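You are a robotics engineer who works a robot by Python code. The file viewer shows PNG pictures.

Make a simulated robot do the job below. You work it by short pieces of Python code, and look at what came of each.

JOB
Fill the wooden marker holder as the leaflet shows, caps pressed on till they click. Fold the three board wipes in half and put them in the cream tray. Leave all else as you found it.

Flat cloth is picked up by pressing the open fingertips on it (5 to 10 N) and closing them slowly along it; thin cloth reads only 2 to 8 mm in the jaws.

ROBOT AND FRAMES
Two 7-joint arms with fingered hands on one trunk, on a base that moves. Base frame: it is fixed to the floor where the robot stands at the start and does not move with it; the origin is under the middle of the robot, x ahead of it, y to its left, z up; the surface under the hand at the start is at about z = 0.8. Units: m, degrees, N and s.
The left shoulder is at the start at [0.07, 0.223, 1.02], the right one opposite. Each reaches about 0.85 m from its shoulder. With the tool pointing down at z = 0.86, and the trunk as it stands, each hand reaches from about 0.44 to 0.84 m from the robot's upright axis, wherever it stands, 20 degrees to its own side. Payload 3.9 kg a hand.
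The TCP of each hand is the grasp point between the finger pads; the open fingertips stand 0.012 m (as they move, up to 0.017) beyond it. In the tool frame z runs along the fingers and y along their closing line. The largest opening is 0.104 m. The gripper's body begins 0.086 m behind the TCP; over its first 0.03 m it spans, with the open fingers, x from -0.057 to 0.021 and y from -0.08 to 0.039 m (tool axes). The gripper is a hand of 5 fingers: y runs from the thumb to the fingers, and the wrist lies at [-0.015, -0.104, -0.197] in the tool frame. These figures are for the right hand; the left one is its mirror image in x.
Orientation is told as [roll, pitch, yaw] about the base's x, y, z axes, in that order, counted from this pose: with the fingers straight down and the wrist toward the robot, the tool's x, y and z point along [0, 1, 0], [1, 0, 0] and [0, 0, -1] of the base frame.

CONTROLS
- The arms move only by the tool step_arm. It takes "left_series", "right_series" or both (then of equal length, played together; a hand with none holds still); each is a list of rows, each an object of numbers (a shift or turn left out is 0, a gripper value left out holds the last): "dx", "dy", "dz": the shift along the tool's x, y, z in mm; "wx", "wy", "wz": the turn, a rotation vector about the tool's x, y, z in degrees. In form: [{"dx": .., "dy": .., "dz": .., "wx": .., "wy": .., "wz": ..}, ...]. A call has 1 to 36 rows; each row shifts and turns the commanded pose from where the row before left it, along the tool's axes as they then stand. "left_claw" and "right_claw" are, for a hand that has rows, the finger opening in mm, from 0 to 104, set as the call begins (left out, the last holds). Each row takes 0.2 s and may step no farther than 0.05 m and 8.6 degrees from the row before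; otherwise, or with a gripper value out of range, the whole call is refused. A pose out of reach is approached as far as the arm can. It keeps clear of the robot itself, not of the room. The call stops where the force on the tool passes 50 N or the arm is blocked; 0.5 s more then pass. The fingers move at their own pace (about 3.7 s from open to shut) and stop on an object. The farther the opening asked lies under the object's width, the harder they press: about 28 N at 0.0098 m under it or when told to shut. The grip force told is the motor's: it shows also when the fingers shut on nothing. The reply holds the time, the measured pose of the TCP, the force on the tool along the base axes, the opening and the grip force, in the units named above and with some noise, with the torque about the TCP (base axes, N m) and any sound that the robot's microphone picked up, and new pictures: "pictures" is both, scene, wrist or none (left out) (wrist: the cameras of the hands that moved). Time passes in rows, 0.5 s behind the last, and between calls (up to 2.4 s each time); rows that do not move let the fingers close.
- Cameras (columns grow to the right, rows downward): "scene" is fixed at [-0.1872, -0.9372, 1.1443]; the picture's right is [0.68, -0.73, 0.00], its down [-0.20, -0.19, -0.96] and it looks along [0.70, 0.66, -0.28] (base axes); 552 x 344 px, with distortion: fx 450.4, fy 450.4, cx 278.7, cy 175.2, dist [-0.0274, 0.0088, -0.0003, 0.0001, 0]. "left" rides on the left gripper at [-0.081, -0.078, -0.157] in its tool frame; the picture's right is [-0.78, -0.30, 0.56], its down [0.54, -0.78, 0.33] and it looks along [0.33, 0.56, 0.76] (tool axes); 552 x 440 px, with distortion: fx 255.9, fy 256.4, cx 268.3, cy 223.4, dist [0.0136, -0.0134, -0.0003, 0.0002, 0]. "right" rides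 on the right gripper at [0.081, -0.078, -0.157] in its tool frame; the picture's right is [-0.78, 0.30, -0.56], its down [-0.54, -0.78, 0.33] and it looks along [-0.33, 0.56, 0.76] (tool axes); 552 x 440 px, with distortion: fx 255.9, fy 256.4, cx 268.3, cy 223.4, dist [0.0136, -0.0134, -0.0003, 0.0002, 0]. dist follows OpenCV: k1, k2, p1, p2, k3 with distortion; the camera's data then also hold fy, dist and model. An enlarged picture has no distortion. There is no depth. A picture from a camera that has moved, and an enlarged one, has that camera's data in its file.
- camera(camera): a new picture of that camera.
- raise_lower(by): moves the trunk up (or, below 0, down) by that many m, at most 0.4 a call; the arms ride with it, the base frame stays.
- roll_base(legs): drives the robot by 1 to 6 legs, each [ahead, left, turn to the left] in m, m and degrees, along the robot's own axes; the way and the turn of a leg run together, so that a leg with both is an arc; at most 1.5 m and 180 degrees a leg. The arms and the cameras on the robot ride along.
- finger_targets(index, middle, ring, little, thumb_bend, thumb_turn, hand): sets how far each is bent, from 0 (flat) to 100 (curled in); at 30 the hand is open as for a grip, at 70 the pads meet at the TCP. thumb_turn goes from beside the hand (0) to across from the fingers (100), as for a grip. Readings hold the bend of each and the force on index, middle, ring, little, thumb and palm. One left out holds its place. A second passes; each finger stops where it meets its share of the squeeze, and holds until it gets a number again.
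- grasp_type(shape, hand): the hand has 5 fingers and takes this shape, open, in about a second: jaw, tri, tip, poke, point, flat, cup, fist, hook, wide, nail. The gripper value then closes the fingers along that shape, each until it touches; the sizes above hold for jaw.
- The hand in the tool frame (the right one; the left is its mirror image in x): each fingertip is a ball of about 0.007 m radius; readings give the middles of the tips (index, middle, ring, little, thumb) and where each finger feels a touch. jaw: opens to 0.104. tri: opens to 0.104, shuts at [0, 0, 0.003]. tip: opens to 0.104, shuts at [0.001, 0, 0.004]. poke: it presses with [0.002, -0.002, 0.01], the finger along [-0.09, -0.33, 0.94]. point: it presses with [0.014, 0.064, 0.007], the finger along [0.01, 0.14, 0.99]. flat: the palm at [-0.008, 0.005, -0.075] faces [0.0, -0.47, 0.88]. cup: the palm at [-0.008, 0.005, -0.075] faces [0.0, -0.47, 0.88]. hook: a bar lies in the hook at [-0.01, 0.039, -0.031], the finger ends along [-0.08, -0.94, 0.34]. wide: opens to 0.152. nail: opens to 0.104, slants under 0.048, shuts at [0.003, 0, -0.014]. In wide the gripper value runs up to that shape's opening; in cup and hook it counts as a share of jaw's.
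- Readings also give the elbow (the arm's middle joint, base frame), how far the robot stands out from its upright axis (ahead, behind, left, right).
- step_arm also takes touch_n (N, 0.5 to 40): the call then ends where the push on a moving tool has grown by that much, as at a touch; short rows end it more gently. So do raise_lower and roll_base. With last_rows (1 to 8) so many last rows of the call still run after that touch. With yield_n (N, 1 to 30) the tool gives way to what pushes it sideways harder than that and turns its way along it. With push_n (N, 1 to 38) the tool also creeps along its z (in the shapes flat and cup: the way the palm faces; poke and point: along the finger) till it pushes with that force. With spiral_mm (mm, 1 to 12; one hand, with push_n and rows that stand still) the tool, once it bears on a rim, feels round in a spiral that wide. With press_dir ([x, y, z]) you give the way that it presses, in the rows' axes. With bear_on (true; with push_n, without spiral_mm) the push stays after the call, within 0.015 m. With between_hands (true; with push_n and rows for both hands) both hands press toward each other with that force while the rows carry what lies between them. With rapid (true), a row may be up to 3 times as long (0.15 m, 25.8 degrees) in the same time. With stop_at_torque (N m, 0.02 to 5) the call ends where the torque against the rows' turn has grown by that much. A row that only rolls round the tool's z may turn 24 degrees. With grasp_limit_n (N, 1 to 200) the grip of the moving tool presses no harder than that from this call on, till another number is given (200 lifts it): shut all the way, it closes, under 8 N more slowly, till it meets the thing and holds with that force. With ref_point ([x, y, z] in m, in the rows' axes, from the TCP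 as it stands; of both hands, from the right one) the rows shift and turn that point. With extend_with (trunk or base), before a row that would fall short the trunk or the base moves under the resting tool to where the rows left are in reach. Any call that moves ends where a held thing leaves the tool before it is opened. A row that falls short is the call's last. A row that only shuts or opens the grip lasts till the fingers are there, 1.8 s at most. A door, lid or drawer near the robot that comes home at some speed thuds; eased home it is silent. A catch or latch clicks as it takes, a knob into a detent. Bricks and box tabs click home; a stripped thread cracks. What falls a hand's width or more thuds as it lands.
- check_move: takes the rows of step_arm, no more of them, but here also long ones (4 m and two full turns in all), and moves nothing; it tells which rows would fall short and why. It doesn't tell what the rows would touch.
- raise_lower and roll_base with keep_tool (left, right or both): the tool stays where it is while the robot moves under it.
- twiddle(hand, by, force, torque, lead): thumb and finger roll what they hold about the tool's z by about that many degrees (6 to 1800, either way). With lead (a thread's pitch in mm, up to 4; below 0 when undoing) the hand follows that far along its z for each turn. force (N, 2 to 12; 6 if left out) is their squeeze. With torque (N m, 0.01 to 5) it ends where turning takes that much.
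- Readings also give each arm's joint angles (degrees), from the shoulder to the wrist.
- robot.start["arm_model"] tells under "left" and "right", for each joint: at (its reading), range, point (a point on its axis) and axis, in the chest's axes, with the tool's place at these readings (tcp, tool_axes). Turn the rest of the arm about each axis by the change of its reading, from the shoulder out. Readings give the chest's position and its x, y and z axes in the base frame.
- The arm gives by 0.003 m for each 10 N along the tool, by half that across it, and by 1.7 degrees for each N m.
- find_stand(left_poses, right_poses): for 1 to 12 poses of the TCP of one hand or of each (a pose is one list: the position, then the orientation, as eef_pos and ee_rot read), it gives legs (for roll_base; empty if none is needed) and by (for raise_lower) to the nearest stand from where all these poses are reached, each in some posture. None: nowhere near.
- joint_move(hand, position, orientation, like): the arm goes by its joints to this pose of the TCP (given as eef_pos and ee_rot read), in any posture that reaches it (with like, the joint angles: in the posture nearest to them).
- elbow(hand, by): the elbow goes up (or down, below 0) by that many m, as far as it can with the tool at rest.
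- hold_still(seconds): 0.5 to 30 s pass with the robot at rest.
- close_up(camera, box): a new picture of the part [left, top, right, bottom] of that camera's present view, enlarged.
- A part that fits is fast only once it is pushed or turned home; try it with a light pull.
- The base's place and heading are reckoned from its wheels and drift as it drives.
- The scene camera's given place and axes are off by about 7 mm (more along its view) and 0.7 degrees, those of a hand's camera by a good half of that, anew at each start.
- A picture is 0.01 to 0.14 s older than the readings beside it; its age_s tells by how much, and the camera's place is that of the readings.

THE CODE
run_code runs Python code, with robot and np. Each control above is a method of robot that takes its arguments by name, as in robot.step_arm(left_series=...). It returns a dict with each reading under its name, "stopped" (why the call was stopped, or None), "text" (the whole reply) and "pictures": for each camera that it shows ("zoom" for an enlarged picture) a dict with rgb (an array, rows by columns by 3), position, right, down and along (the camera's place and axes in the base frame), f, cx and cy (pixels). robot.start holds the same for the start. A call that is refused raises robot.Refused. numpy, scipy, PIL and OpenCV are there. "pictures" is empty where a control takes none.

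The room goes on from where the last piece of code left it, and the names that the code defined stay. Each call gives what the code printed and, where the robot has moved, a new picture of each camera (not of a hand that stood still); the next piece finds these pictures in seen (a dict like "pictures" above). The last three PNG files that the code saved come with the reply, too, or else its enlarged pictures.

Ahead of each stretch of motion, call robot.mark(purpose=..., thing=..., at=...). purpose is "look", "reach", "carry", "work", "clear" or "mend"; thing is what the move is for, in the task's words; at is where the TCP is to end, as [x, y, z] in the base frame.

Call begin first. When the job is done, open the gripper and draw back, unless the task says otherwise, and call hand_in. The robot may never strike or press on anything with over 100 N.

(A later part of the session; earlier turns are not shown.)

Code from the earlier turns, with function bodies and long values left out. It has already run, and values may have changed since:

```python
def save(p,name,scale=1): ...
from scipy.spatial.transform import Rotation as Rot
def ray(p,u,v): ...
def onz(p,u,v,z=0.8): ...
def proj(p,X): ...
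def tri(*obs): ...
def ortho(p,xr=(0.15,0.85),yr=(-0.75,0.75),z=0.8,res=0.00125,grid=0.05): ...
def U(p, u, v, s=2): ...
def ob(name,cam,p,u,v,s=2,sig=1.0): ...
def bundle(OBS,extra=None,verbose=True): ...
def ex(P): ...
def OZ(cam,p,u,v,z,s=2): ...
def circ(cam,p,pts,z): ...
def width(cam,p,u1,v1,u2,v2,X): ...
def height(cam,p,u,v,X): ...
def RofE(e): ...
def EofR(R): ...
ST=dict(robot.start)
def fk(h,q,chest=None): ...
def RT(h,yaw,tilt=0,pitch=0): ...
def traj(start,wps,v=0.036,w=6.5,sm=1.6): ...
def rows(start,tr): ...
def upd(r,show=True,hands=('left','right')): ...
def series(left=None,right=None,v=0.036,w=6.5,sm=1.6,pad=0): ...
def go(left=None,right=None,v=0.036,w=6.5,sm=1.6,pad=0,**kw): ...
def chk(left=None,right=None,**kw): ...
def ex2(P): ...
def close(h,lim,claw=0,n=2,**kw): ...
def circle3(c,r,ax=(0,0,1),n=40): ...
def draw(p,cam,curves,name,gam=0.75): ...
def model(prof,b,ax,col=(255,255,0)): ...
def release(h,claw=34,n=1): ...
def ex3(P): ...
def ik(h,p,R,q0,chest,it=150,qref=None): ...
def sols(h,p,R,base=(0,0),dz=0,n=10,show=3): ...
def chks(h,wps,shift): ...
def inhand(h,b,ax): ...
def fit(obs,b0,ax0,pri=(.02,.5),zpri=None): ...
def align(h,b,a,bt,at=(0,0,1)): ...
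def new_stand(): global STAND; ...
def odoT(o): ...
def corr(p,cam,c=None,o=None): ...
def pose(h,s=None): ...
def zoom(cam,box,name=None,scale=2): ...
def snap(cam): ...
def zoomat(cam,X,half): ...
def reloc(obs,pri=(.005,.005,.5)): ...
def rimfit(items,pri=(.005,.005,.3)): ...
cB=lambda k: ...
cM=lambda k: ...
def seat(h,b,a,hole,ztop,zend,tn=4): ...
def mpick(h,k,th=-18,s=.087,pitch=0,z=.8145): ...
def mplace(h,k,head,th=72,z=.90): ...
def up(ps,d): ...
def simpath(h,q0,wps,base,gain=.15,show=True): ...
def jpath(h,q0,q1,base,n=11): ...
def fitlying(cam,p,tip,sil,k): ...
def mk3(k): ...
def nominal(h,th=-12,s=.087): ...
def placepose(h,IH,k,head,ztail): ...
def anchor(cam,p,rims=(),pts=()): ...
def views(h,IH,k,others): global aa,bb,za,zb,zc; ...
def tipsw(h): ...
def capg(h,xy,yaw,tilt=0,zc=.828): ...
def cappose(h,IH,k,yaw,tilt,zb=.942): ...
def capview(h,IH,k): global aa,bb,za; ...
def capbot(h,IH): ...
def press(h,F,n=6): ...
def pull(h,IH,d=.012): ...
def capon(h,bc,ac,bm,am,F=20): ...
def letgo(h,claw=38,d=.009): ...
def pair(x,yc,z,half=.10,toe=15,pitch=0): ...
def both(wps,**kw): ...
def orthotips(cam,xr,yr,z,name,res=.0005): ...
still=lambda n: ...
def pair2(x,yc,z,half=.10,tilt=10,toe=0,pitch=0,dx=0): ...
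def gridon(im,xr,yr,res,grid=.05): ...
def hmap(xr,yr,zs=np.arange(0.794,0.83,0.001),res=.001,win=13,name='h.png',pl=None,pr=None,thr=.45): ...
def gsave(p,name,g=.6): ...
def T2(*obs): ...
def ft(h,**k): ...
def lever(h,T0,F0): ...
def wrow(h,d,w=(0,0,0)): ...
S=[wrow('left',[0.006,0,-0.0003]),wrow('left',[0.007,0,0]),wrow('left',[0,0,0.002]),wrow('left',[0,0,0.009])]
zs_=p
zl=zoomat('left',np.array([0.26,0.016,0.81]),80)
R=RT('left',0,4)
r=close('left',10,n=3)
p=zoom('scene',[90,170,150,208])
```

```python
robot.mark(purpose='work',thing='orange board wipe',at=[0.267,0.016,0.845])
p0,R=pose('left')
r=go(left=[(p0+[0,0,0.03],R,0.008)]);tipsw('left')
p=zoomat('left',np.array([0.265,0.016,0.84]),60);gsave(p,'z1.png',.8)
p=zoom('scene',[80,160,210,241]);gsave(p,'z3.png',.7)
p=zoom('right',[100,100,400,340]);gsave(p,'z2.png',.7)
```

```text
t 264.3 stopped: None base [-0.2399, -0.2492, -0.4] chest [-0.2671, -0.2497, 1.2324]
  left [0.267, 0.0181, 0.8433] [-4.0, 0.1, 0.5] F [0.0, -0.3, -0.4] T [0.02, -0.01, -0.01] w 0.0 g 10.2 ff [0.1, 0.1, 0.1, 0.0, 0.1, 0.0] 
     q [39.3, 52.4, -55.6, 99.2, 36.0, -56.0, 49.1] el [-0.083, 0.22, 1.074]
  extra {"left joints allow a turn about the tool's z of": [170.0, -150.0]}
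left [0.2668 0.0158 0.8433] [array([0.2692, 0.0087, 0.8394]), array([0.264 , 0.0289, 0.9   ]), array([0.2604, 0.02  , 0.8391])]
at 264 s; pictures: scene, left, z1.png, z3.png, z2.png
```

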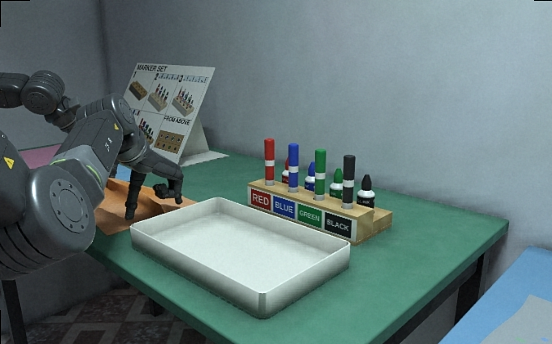

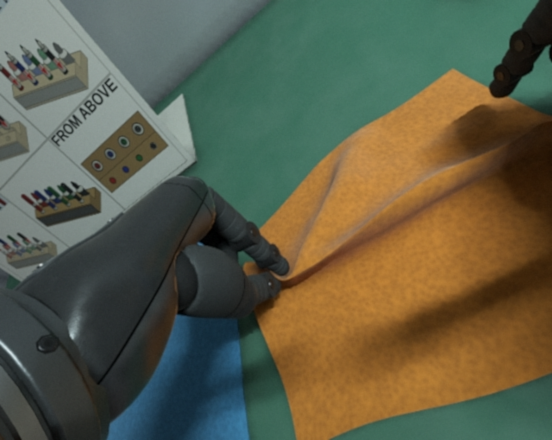

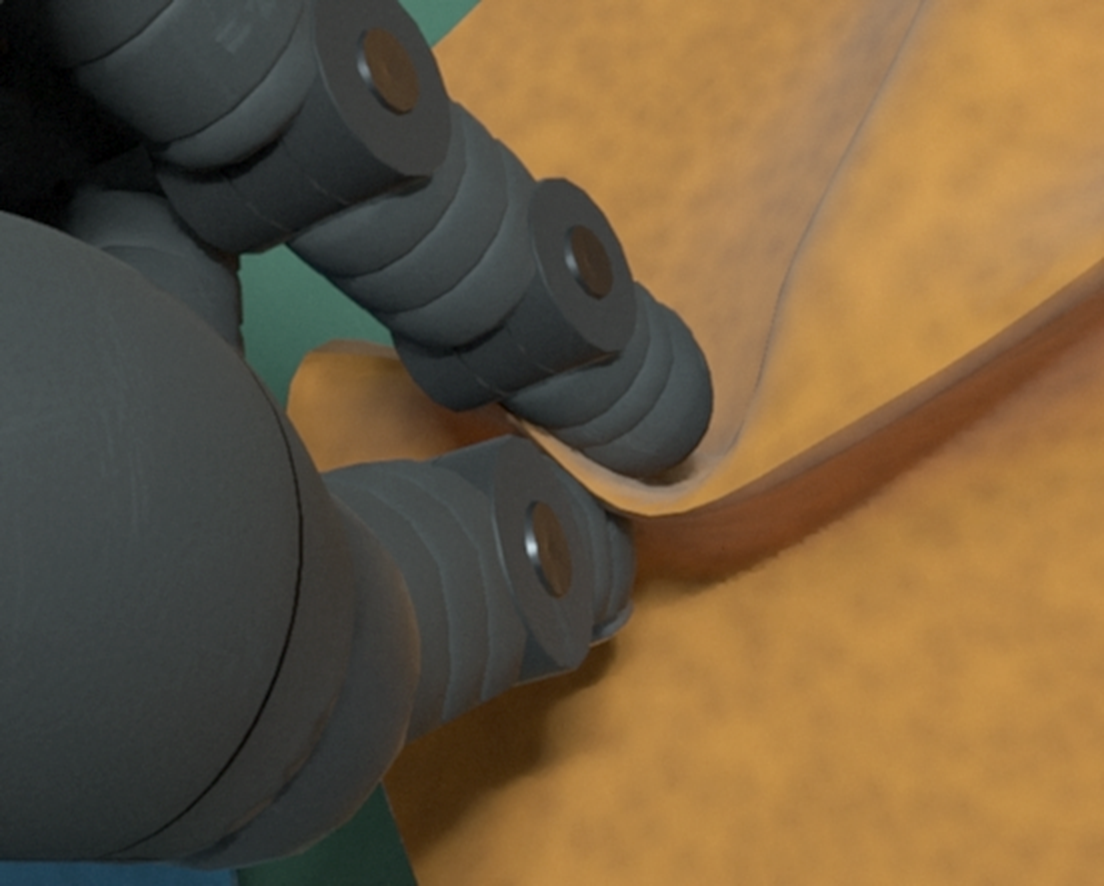

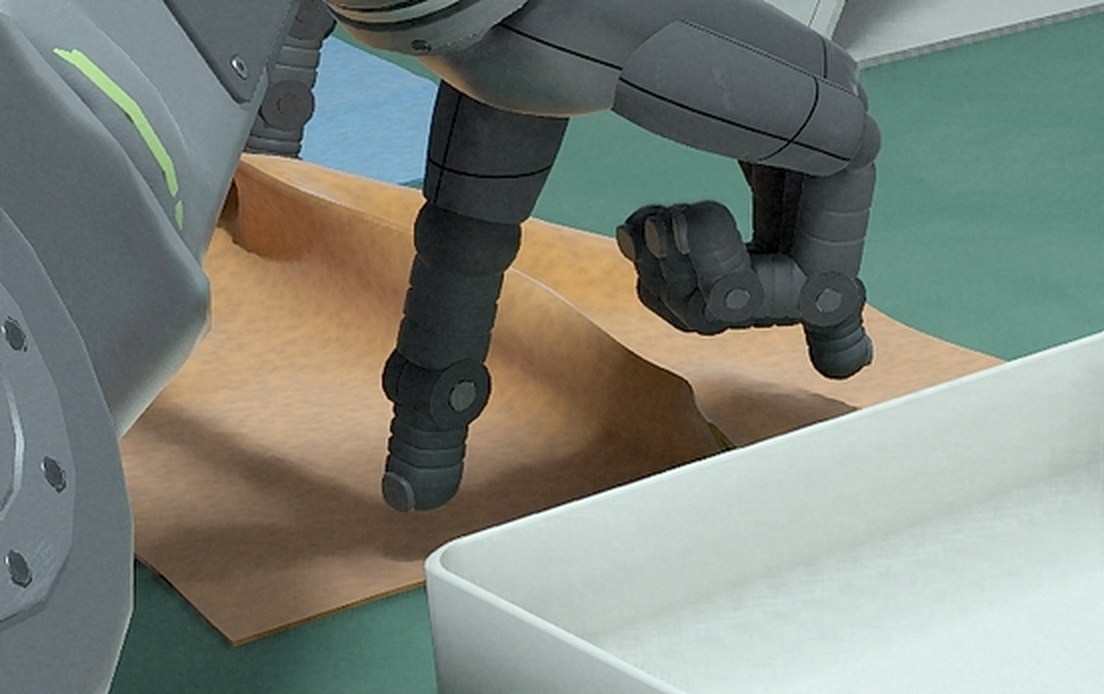

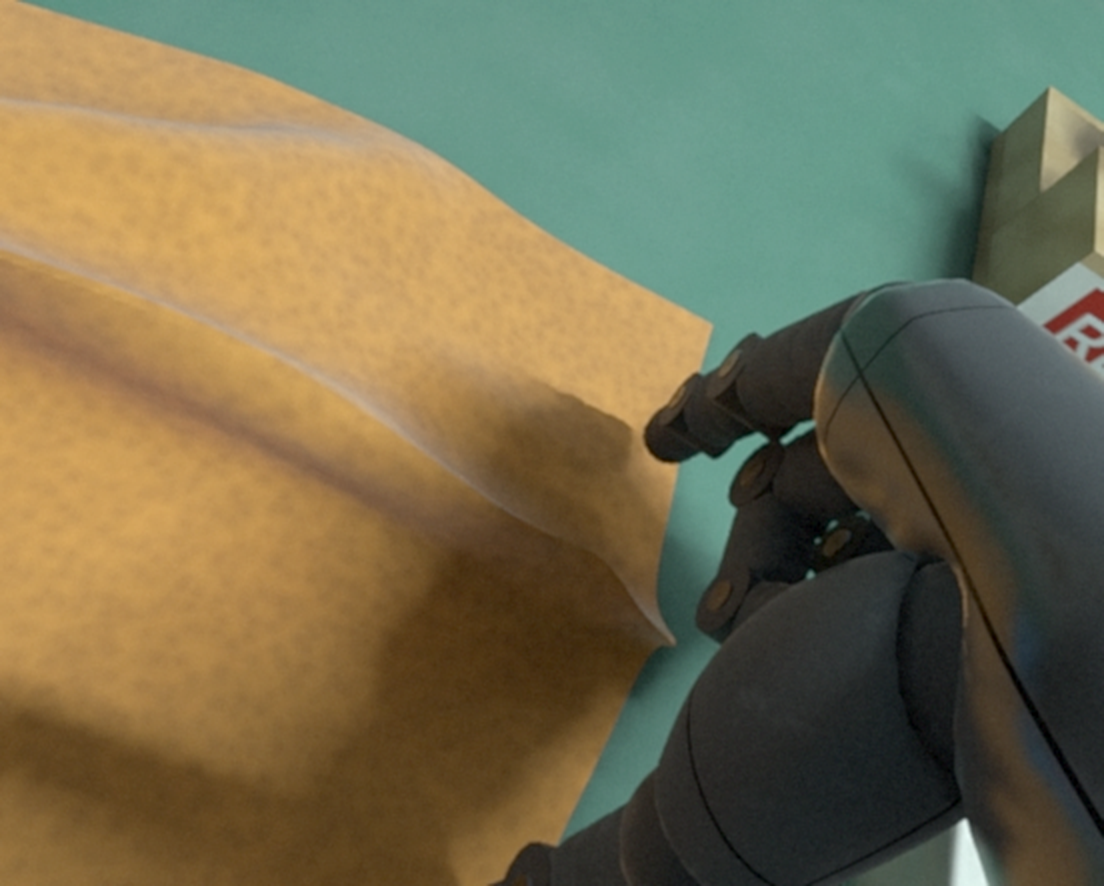

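```python
zr=p; zs_=zoom('scene',[140,185,190,217]);zl=zoom('left',[400,80,552,202])
gsave(zs_,'z3.png',.6);gsave(zl,'z1.png',.6)
for z in (0.802,):
    for uv in[(712,325),(560,840),(640,670),(657,590)]:print(uv,OZ('right',zr,*uv,z))
for uv in[(675,643),(600,560),(520,520),(440,460)]:
    for z in(0.81,0.816,0.822,0.828):
        X=OZ('right',zr,*uv,z);print(uv,X.round(4),(proj(corr(zs_,'scene'),X)[0]*2).round(),(proj(corr(zl,'left'),X)[0]*2).round())
```

```text
(712, 325) [ 0.37   -0.1904  0.802 ]
(560, 840) [ 0.2253 -0.1966  0.802 ]
(640, 670) [ 0.2658 -0.2017  0.802 ]
(657, 590) [ 0.286  -0.1996  0.802 ]
(675, 643) [ 0.2719 -0.2048  0.81  ] [622. 640.] [1329.  239.]
(675, 643) [ 0.269  -0.2025  0.816 ] [576. 581.] [1365.  224.]
(675, 643) [ 0.2661 -0.2001  0.822 ] [529. 521.] [1404.  208.]
(675, 643) [ 0.2632 -0.1978  0.828 ] [481. 462.] [1446.  190.]
(600, 560) [ 0.2817 -0.1818  0.81  ] [572. 548.] [939. 338.]
(600, 560) [ 0.2785 -0.1802  0.816 ] [528. 493.] [971. 324.]
(600, 560) [ 0.2752 -0.1787  0.822 ] [484. 438.] [1006.  309.]
(600, 560) [ 0.272  -0.1771  0.828 ] [439. 382.] [1044.  293.]
(520, 520) [ 0.2813 -0.1615  0.81  ] [448. 496.] [710. 469.]
(520, 520) [ 0.278  -0.1606  0.816 ] [408. 444.] [741. 456.]
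(520, 520) [ 0.2748 -0.1597  0.822 ] [367. 391.] [774. 443.]
(520, 520) [ 0.2716 -0.1588  0.828 ] [327. 337.] [809. 428.]
(440, 460) [ 0.2852 -0.14    0.81  ] [359. 431.] [451. 572.]
(440, 460) [ 0.2819 -0.1398  0.816 ] [323. 381.] [479. 560.]
(440, 460) [ 0.2785 -0.1396  0.822 ] [285. 331.] [510. 547.]
(440, 460) [ 0.2751 -0.1394  0.828 ] [248. 280.] [543. 533.]
at 264 s; pictures: z3.png, z1.png
```

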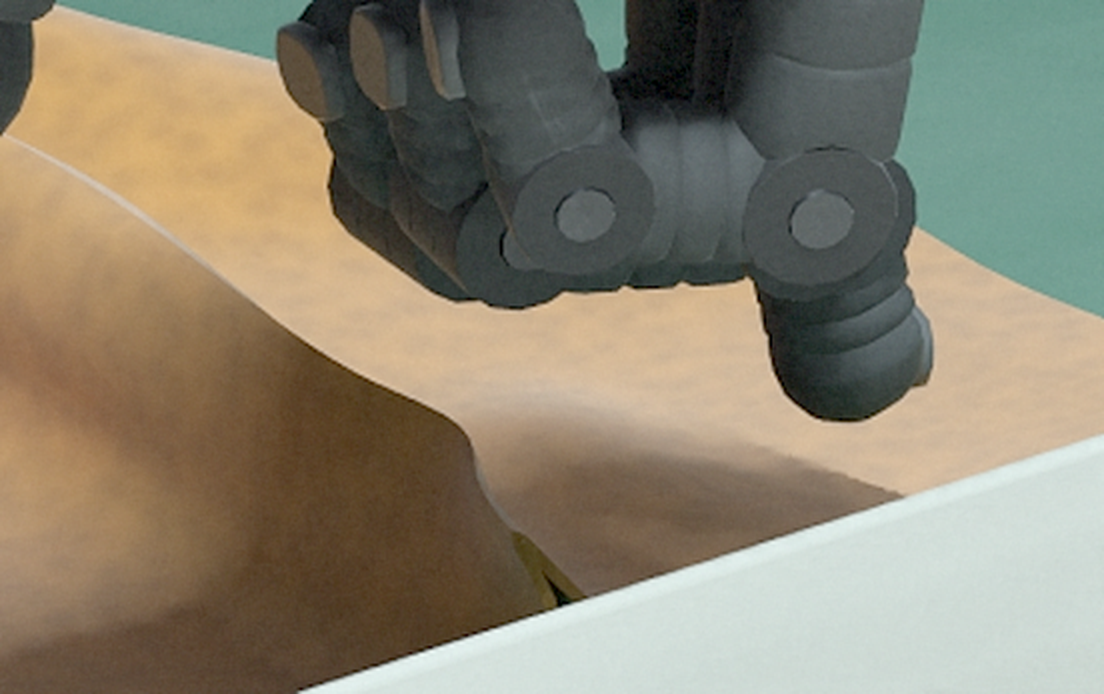

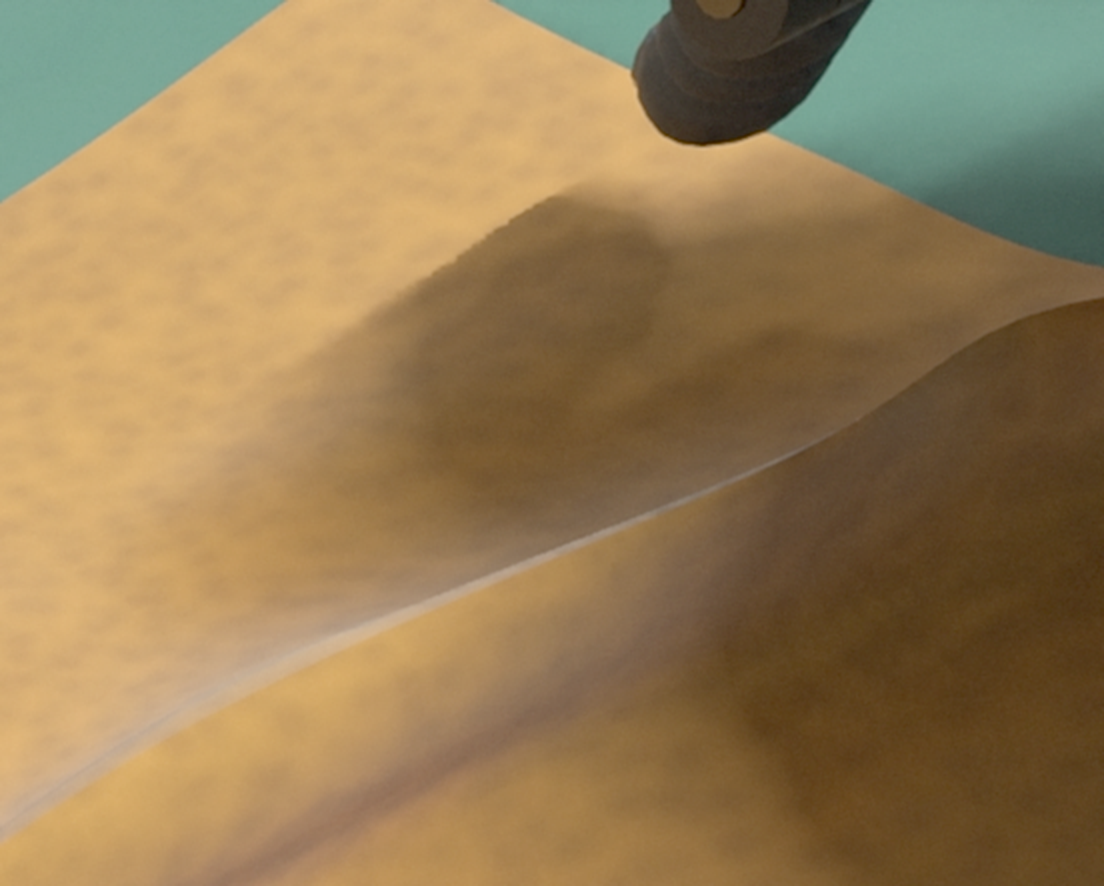

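```python
robot.mark(purpose='reach',thing='orange board wipe',at=[0.272,-0.174,0.814])
pl,Rl=pose('left')
r=go(left=[(pl,RT('left',0,10))],right=[(np.array([0.272,-0.174,0.820]),RT('right',0,10),0.01),(np.array([0.272,-0.174,0.8138]),RT('right',0,10),0.006)],right_claw=60);tipsw('right')
p=zoom('scene',[130,180,200,224]);gsave(p,'z1.png',.6)
r=close('right',8,n=4);tipsw('right')
p=zoomat('right',np.array([0.272,-0.174,0.81]),60);gsave(p,'z2.png',.6)
p=zoom('scene',[130,180,200,224]);gsave(p,'z3.png',.6)
```

```text
t 265.8 stopped: None base [-0.2399, -0.2492, -0.4] chest [-0.267, -0.2495, 1.2322]
  left [0.2678, 0.0182, 0.8433] [-9.9, -0.3, 0.0] F [-0.2, 0.1, -0.6] T [-0.03, -0.05, -0.03] w 0.0 g 10.0 ff [0.0, 0.1, 0.1, 0.0, 0.0, 0.0] 
     q [37.9, 54.2, -54.2, 97.7, 42.2, -49.6, 47.0] el [-0.092, 0.227, 1.077]
  right [0.2733, -0.172, 0.8136] [10.0, -0.1, 0.4] F [0.5, -0.5, 0.5] T [0.04, 0.11, 0.05] w 0.0612 g 0.1 ff [0.0, 0.1, 0.1, 0.0, 0.0, 0.0] 
     q [36.2, -1.5, -52.0, 75.7, 3.2, -69.2, 56.4] el [-0.029, -0.452, 0.974]
  extra {"left joints allow a turn about the tool's z of": [140.0, -180.0], "right joints allow a turn about the tool's z of": [30.0, -110.0]}
right [ 0.2726 -0.1744  0.8136] [array([ 0.3085, -0.1737,  0.8097]), array([ 0.27  , -0.192 ,  0.8587]), array([ 0.2339, -0.1738,  0.8099])]
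t 269.8 stopped: None base [-0.2399, -0.2492, -0.4] chest [-0.2675, -0.2494, 1.2322]
  right [0.2726, -0.1715, 0.8147] [10.0, 0.0, 0.4] F [-0.8, 0.2, 2.5] T [0.04, 0.11, 0.02] w 0.0 g 8.2 ff [0.1, 0.1, 0.1, 0.0, 0.1, 0.1] 
     q [36.2, -1.5, -52.0, 75.9, 3.2, -69.4, 56.4] el [-0.029, -0.452, 0.974]
  extra {'left_mean force': [-0.22, 0.16, -0.5], 'right_mean force': [0.13, -0.39, 1.62], "right joints allow a turn about the tool's z of": [30.0, -110.0]}
   tips [[0.0014, 0.0025, 0.0039], [-0.009, -0.0027, -0.0571], [-0.0245, -0.0057, -0.0638], [-0.036, -0.007, -0.0701], [0.0, -0.0109, 0.0043]] [70.0, 100.0, 100.0, 100.0, 70.0, 100.0]
right [ 0.2719 -0.1739  0.8147] [array([ 0.2744, -0.1718,  0.8111]), array([ 0.2693, -0.1926,  0.8694]), array([ 0.261 , -0.1732,  0.8105])]
at 270 s; pictures: scene, right, left, z1.png, z2.png, z3.png
```

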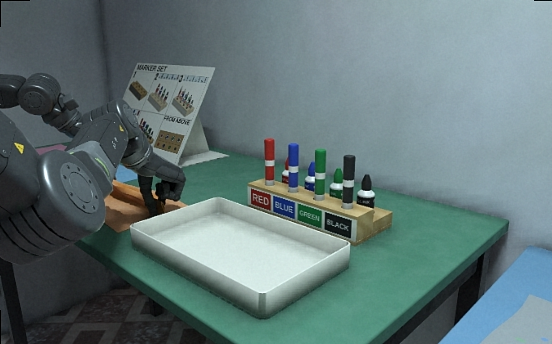

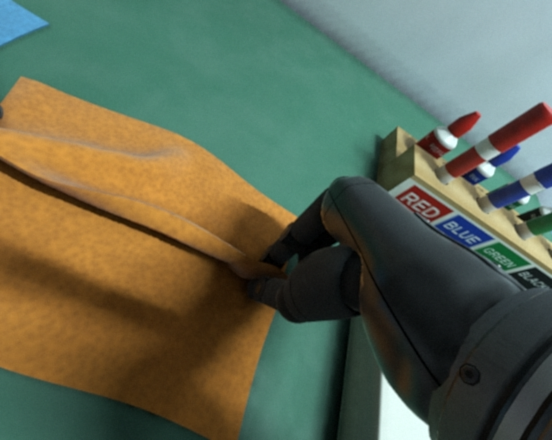

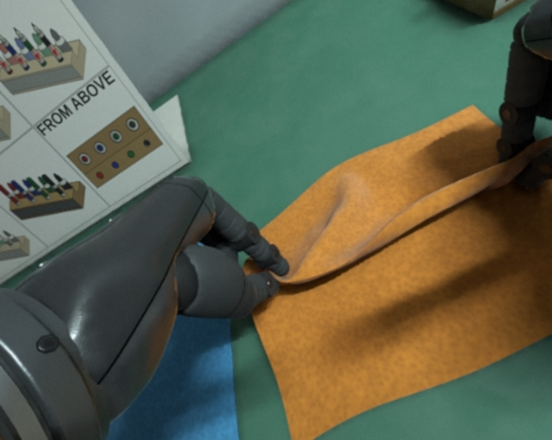

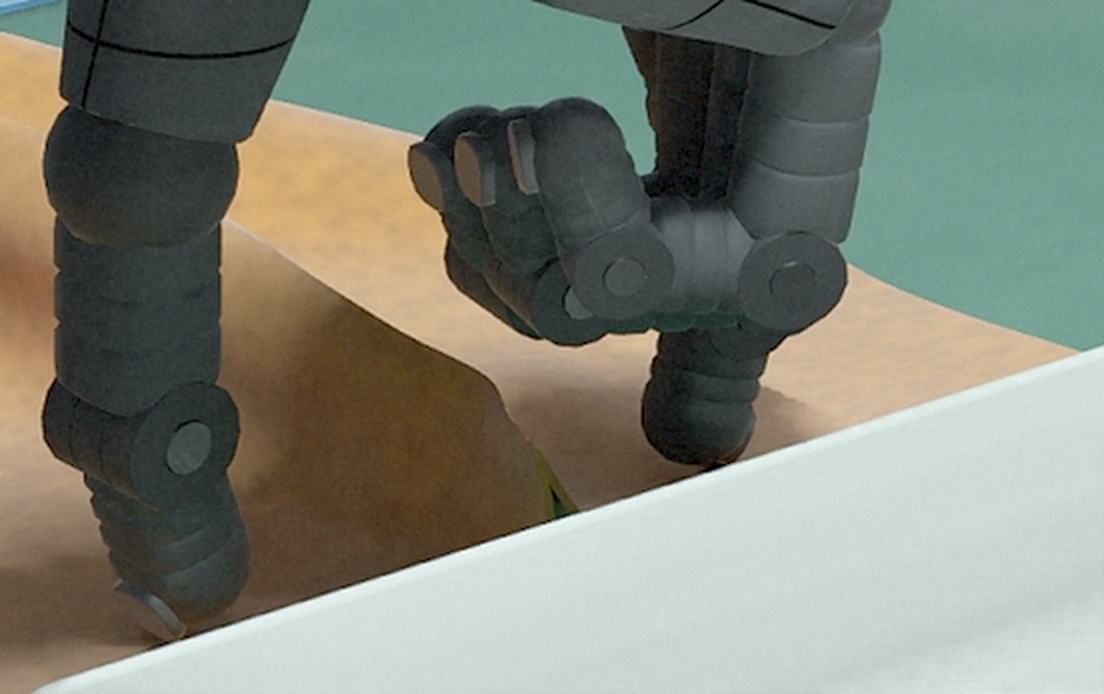

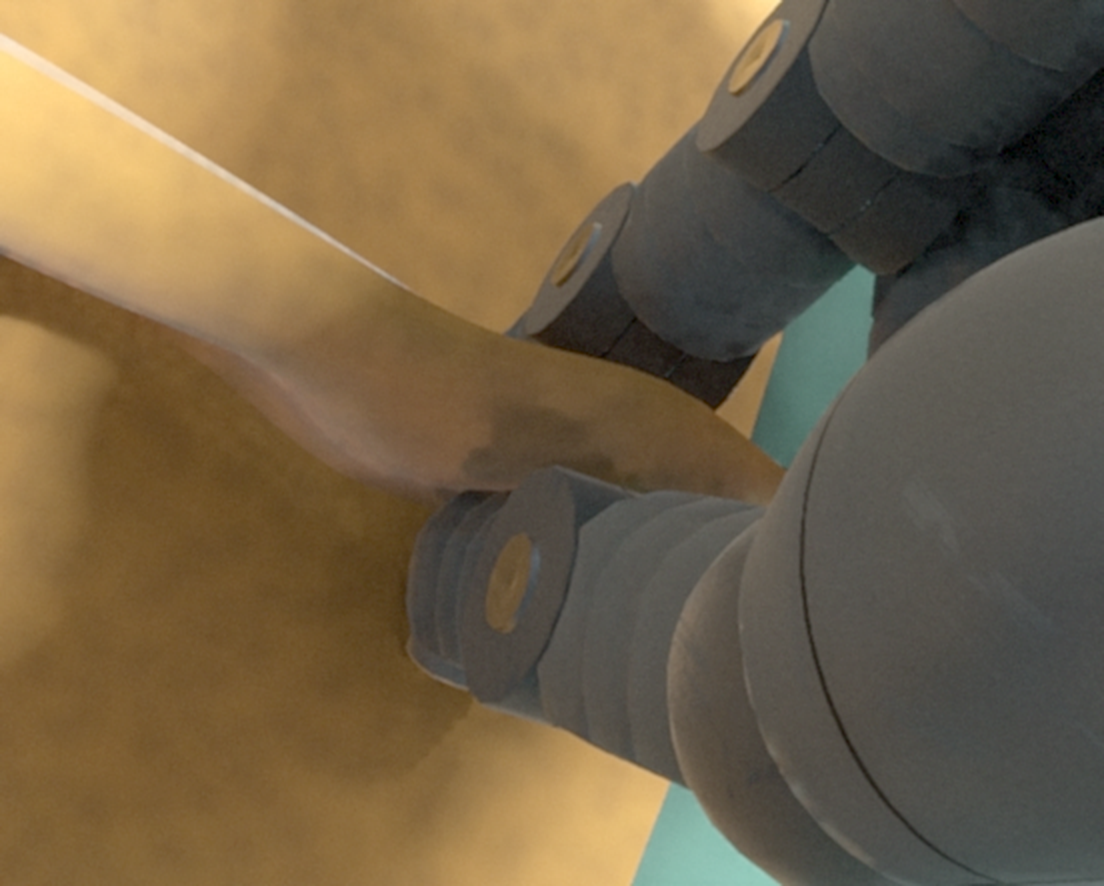

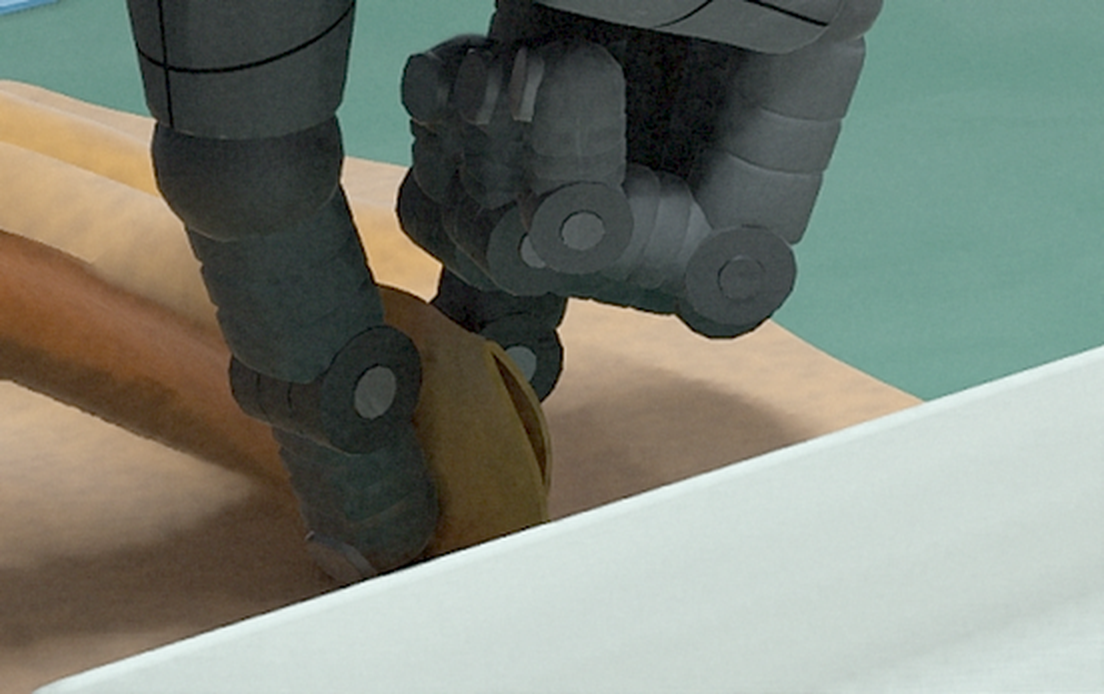

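```python
def P2(x,yc,z,half=.0965,dzl=0.0,tilt=10,pitch=0,v=None):
    L=(np.array([x,yc+half,z+dzl]),RT('left',0,tilt,pitch));Rr=(np.array([x,yc-half,z]),RT('right',0,tilt,pitch))
    if v: L=L+(v,);Rr=Rr+(v,)
    return L,Rr
def LR(W): return dict(left=[w[0] for w in W],right=[w[1] for w in W])
W=[P2(0.268,-0.079,0.965,dzl=.018),P2(0.19,-0.42,0.965,dzl=.018),P2(0.19,-0.42,0.92,dzl=.018),P2(0.29,-0.42,0.825,dzl=.018,pitch=-15),P2(0.32,-0.42,0.86,dzl=.018,pitch=-15)]
r=chk(**LR(W))
for h,k in(('left',0),('right',1)):
    print(h);print(simpath(h,ST[h+'_joint angles'],[w[k] for w in W],(-0.24,-0.249)))
```

```text
rows 22
every row is in reach
left fingertips at the last pose, as now bent (base frame): [[0.321, -0.329, 0.875], [0.332, -0.302, 0.933], [0.332, -0.284, 0.937], [0.332, -0.272, 0.94], [0.315, -0.316, 0.877]]
right fingertips at the last pose, as now bent (base frame): [[0.321, -0.512, 0.855], [0.332, -0.533, 0.913], [0.33, -0.55, 0.917], [0.331, -0.562, 0.921], [0.308, -0.514, 0.858]]
left
    [ 51.  59. -49. 107.  56. -66.  45.] err 0.000 el [-0.08  0.24  1.13]
    [ 61.  11. -70. 109.  28. -98.  82.] err 0.000 el [0.06 0.01 1.07]
    [ 57.  12. -74. 107.  24. -92.  83.] err 0.000 el [0.05 0.02 1.06]
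    [ 59.   3. -71.  65.  42. -70.  60.] err 0.000 el [ 0.06 -0.03  1.07]
    [ 64.   1. -69.  58.  46. -71.  55.] err 0.000 el [ 0.07 -0.04  1.09]
[(array([ 51.0079,  58.8666, -49.298 , 106.9658,  55.5965, -66.2679,  44.8211]), np.float64(1.8645279535691336e-05), array([-0.0794,  0.2408,  1.1259])), (array([ 60.6299,  10.5675, -69.9105, 108.7304,  27.8739, -97.5347,  81.9359]), np.float64(2.717636878970065e-06), array([0.0577, 0.0103, 1.075 ])), (array([ 57.3084,  11.8864, -73.9976, 106.6444,  23.988 , -92.0106,  83.3591]), np.float64(7.858490541065501e-07), array([0.0466, 0.0173, 1.0581])), (array([ 59.3848,   3.4657, -71.2842,  64.5332,  41.7005, -69.7145,  60.114 ]), np.float64(2.19799026720662e-05), array([ 0.0564, -0.0304,  1.067 ])), (array([ 64.2299,   1.0277, -69.3053,  58.1753,  45.5172, -70.506 ,  55.4879]), np.float64(4.627626718454124e-06), array([ 0.0693, -0.0442,  1.0922]))]
right
    [ 46.  -3. -47.  91.   9. -93.  54.] err 0.000 el [ 0.01 -0.44  1.01]
    [ 19.  50. -15. 124.  45. -81.  40.] err 0.000 el [-0.14 -0.72  1.03]
    [ 14.  49. -16. 121.  40. -74.  38.] err 0.000 el [-0.16 -0.72  1.02]
    [ 36.  33. -30.  78.  45. -74.  20.] err 0.000 el [-0.05 -0.65  1.01]
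    [ 43.  31. -31.  73.  46. -77.  18.] err 0.000 el [-0.02 -0.64  1.03]
[(array([ 45.9052,  -3.151 , -46.5607,  90.7555,   8.9492, -92.7385,  53.6645]), np.float64(0.00012635595835852265), array([ 0.015 , -0.4449,  1.0109])), (array([ 18.9274,  49.7437, -14.6615, 123.8429,  44.6058, -81.4242,  39.5703]), np.float64(4.976293549228171e-06), array([-0.1399, -0.7245,  1.0313])), (array([ 13.5658,  48.8222, -16.421 , 121.0863,  40.1603, -74.4312,  38.4918]), np.float64(1.293507683210252e-06), array([-0.158 , -0.7206,  1.0198])), (array([ 35.8078,  33.3001, -30.3279,  78.4307,  45.3196, -73.5187,  19.6864]), np.float64(9.896558255355513e-06), array([-0.0511, -0.6489,  1.0118])), (array([ 42.8898,  31.3643, -30.9886,  73.2935,  46.3384, -76.6323,  17.9957]), np.float64(2.381470872531263e-06), array([-0.0218, -0.6392,  1.0308]))]
at 270 s; pictures: scene
```

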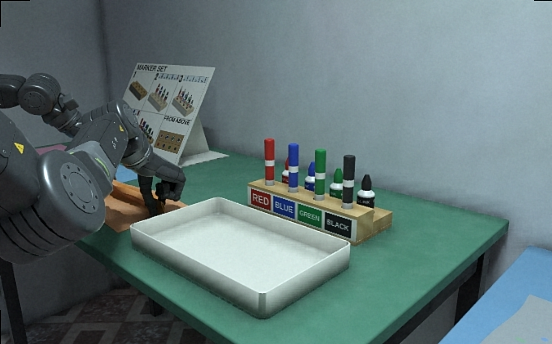

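```python
robot.mark(purpose='work',thing='orange board wipe',at=[0.262,-0.176,0.965])
pl,Rl=pose('left');pr,Rr=pose('right')
# first bring the right hand up to the left one's level, then rise together
nL=[(pl+[0,0.001,0.012],Rl),(np.array([0.262,0.018,0.983]),RT('left',0,10))]
nR=[(pr+[-0.002,-0.001,0.024],Rr),(np.array([0.262,-0.175,0.965]),RT('right',0,10))]
def sync(L,Rr,ns,sm=1.6):
    """both hands through paired waypoints, ns[i] rows for stretch i, corners rounded"""
    from scipy.spatial.transform import Slerp
    S={};T=np.r_[0,np.cumsum(ns)].astype(float);n=int(np.ceil(T[-1]+sm-1e-6));T*=(n-sm)/T[-1]
    for h,W in(('left',L),('right',Rr)):
        if W is None: continue
        s=pose(h);ps=np.array([s[0]]+[w[0] for w in W]);sl=Slerp(T,Rot.from_matrix([s[1]]+[w[1] for w in W]));out=[]
        for k in range(1,n+1):
            t=np.clip(np.linspace(k-sm,k,21),0,T[-1]);out.append((np.array([np.interp(t,T,ps[:,i]).mean() for i in range(3)]),sl(t).mean().as_matrix()))
        S[h+'_series']=rows(s,out)
    return S
def go2(L,Rr,ns,sm=1.6,pad=0,**kw):
    S=sync(L,Rr,ns,sm)
    for k in S:S[k]+=still(pad)
    r=robot.step_arm(**S,**kw);return upd(r,hands=[k[:-7] for k in S])
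r=go2(nL,nR,[2,8])
p=zoom('scene',[70,120,230,220]);gsave(p,'z3.png',.7)
```

```text
t 272.7 stopped: None base [-0.2399, -0.2492, -0.4] chest [-0.2668, -0.2495, 1.232]
  left [0.2619, 0.0205, 0.9831] [-10.3, 0.0, 0.0] F [-0.2, -0.1, -1.0] T [-0.03, -0.07, -0.02] w 0.0 g 10.5 ff [0.0, 0.0, 0.0, 0.0, 0.0, 0.1] 
     q [50.4, 60.5, -49.3, 109.0, 55.6, -66.1, 46.3] el [-0.083, 0.248, 1.13]
  right [0.2634, -0.1734, 0.9642] [10.0, -0.1, 0.0] F [0.5, -0.1, 0.0] T [0.04, 0.07, 0.04] w 0.0 g 8.1 ff [0.0, 0.0, 0.0, 0.0, 0.0, 0.1] 
     q [47.3, -1.2, -49.6, 91.9, 11.6, -92.4, 56.7] el [0.018, -0.455, 1.017]
  extra {"left joints allow a turn about the tool's z of": [190.0, -140.0], "right joints allow a turn about the tool's z of": [40.0, -140.0]}
at 273 s; pictures: scene, right, left, z3.png
```

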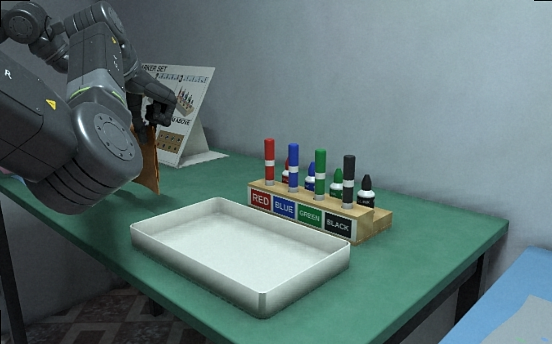

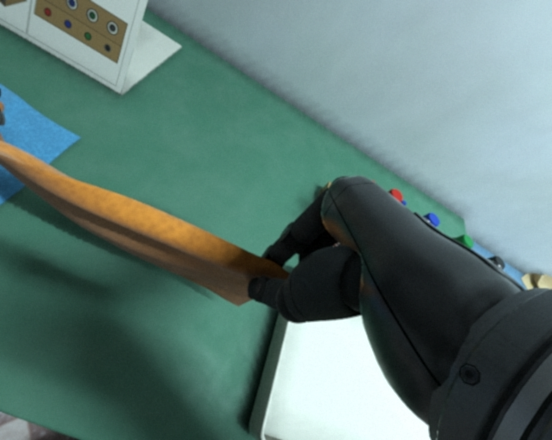

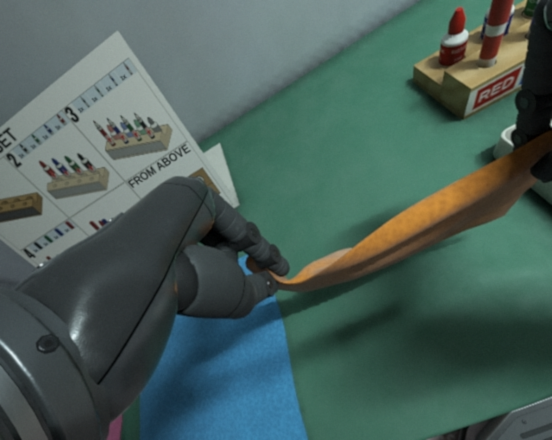

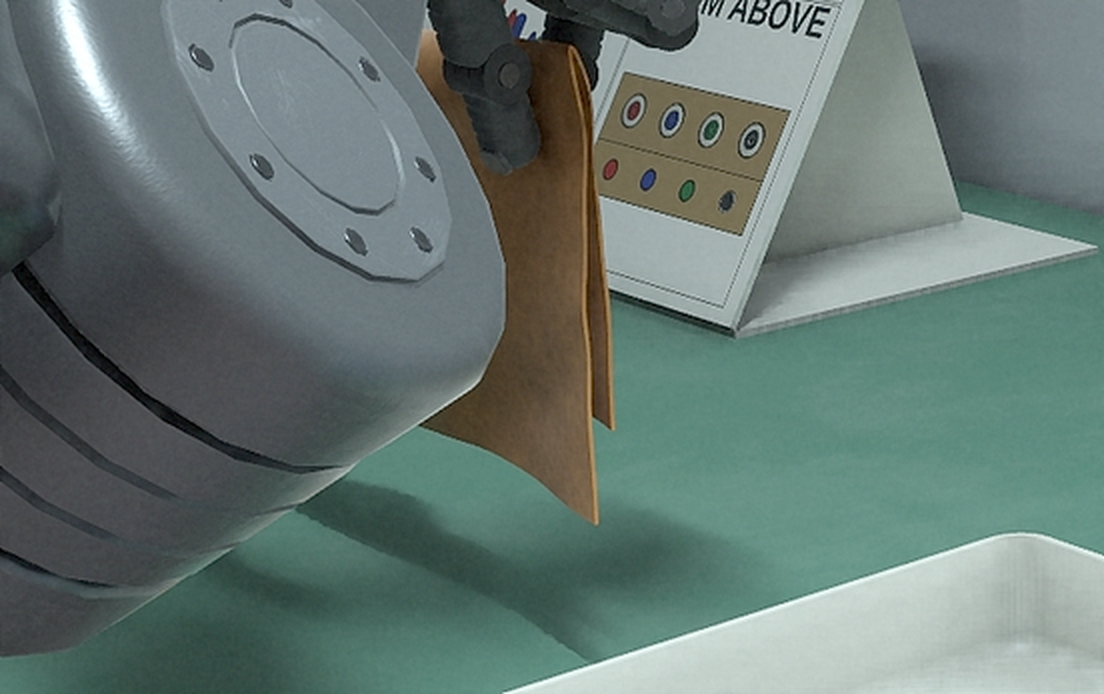

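```python
p=zoom('scene',[120,120,200,170]);gsave(p,'z1.png',.6)
p=zoom('scene',[120,152,200,202]);gsave(p,'z2.png',.6)
zl=zoom('left',[240,100,552,349]);gsave(zl,'z3.png',.6)
```

```text
at 274 s; pictures: z1.png, z2.png, z3.png
```

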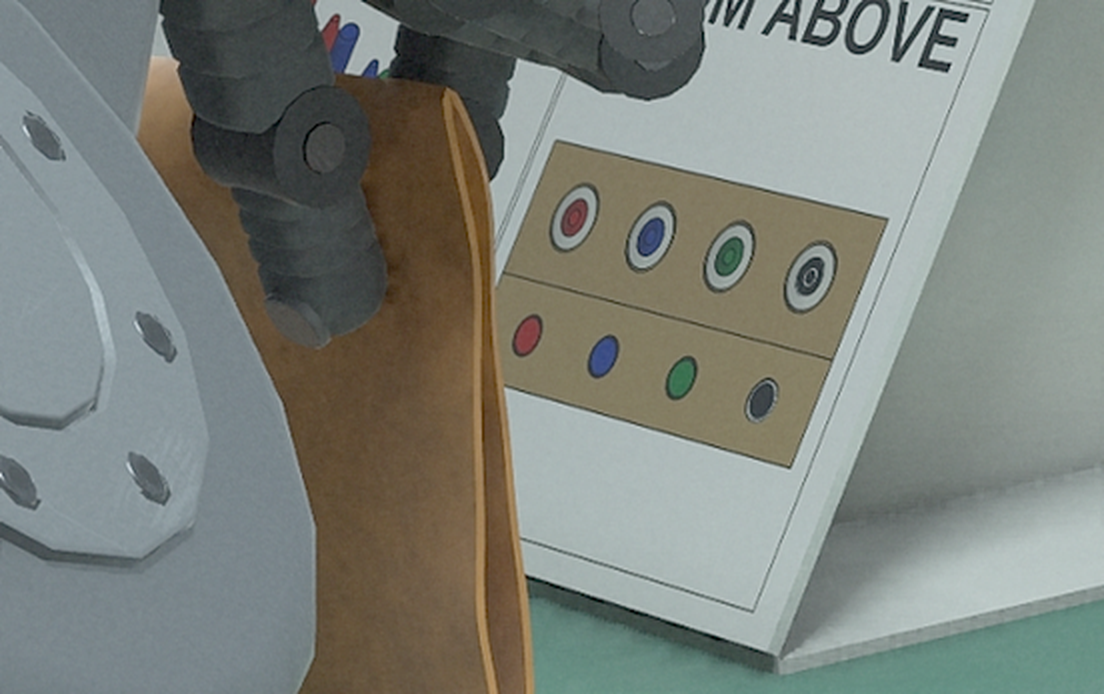

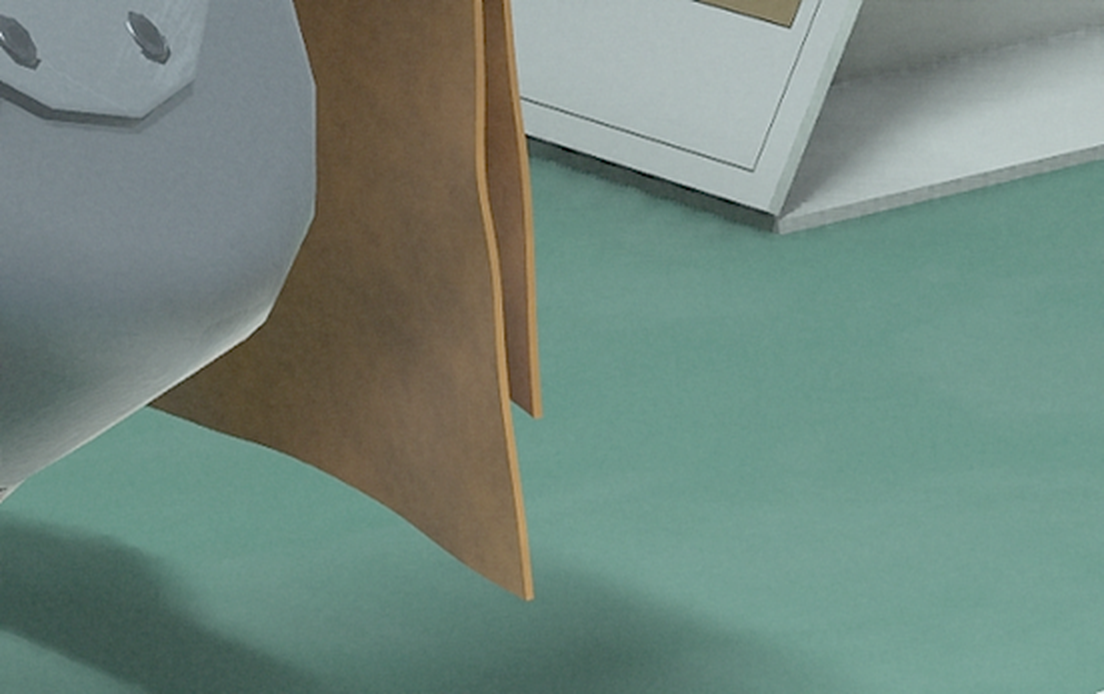

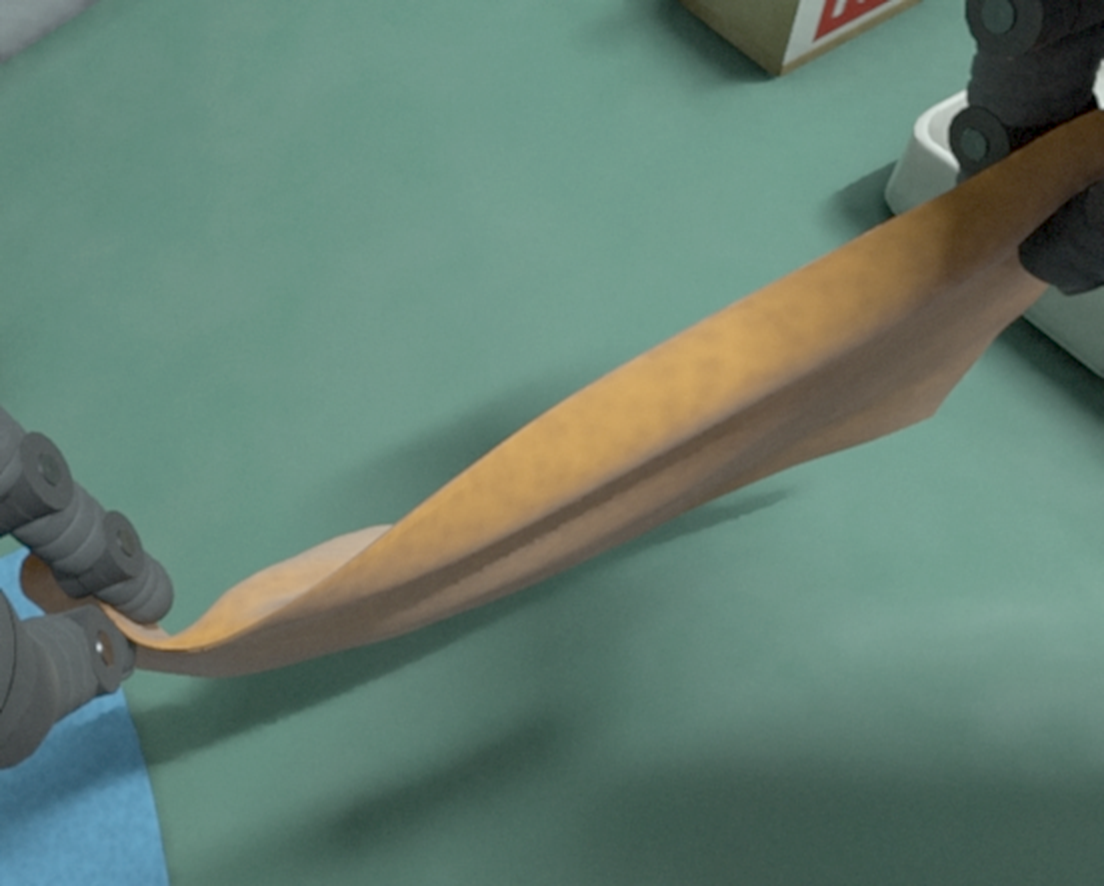

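```python
robot.mark(purpose='carry',thing='orange board wipe',at=[0.292,-0.5165,0.828])
def P2(x,yc,z,half=.0965,dzl=0.0,dxl=0.0,tilt=10,pitch=0):
    return (np.array([x+dxl,yc+half,z+dzl]),RT('left',0,tilt,pitch)),(np.array([x,yc-half,z]),RT('right',0,tilt,pitch))
W=[P2(0.245,-0.14,0.975,dzl=.018),P2(0.195,-0.385,0.975,dzl=.018),P2(0.186,-0.42,0.962,dzl=.018),P2(0.188,-0.42,0.925,dzl=.018),P2(0.24,-0.42,0.873,dzl=.014,dxl=.006,pitch=-6),P2(0.292,-0.42,0.829,dzl=.0,dxl=.018,pitch=-15)]
r=go2([w[0] for w in W],[w[1] for w in W],[2.5,7,2,3,4,4])
p=zoom('scene',[120,170,360,320]);gsave(p,'z3.png',.7)
```

```text
t 280.2 stopped: None base [-0.2399, -0.2492, -0.4] chest [-0.266, -0.2535, 1.2325]
  left [0.3113, -0.32, 0.8273] [-10.0, 14.8, -2.4] F [0.4, -0.3, -0.5] T [-0.02, 0.04, -0.04] w 0.0 g 9.8 ff [0.1, 0.1, 0.0, 0.1, 0.0, 0.1] 
     q [58.0, 0.6, -67.4, 56.2, 39.7, -67.0, 54.7] el [0.054, -0.046, 1.063]
  right [0.2922, -0.514, 0.8285] [10.4, 14.8, 2.6] F [0.8, 0.2, 0.2] T [0.0, 0.11, 0.03] w 0.0 g 8.3 ff [0.0, 0.1, 0.0, 0.0, 0.1, 0.1] 
     q [38.7, 35.2, -36.0, 77.9, 48.4, -71.3, 22.0] el [-0.048, -0.656, 1.027]
  extra {"left joints allow a turn about the tool's z of": [60.0, -40.0], "right joints allow a turn about the tool's z of": [110.0, -70.0]}
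at 281 s; pictures: scene, right, left, z3.png
```

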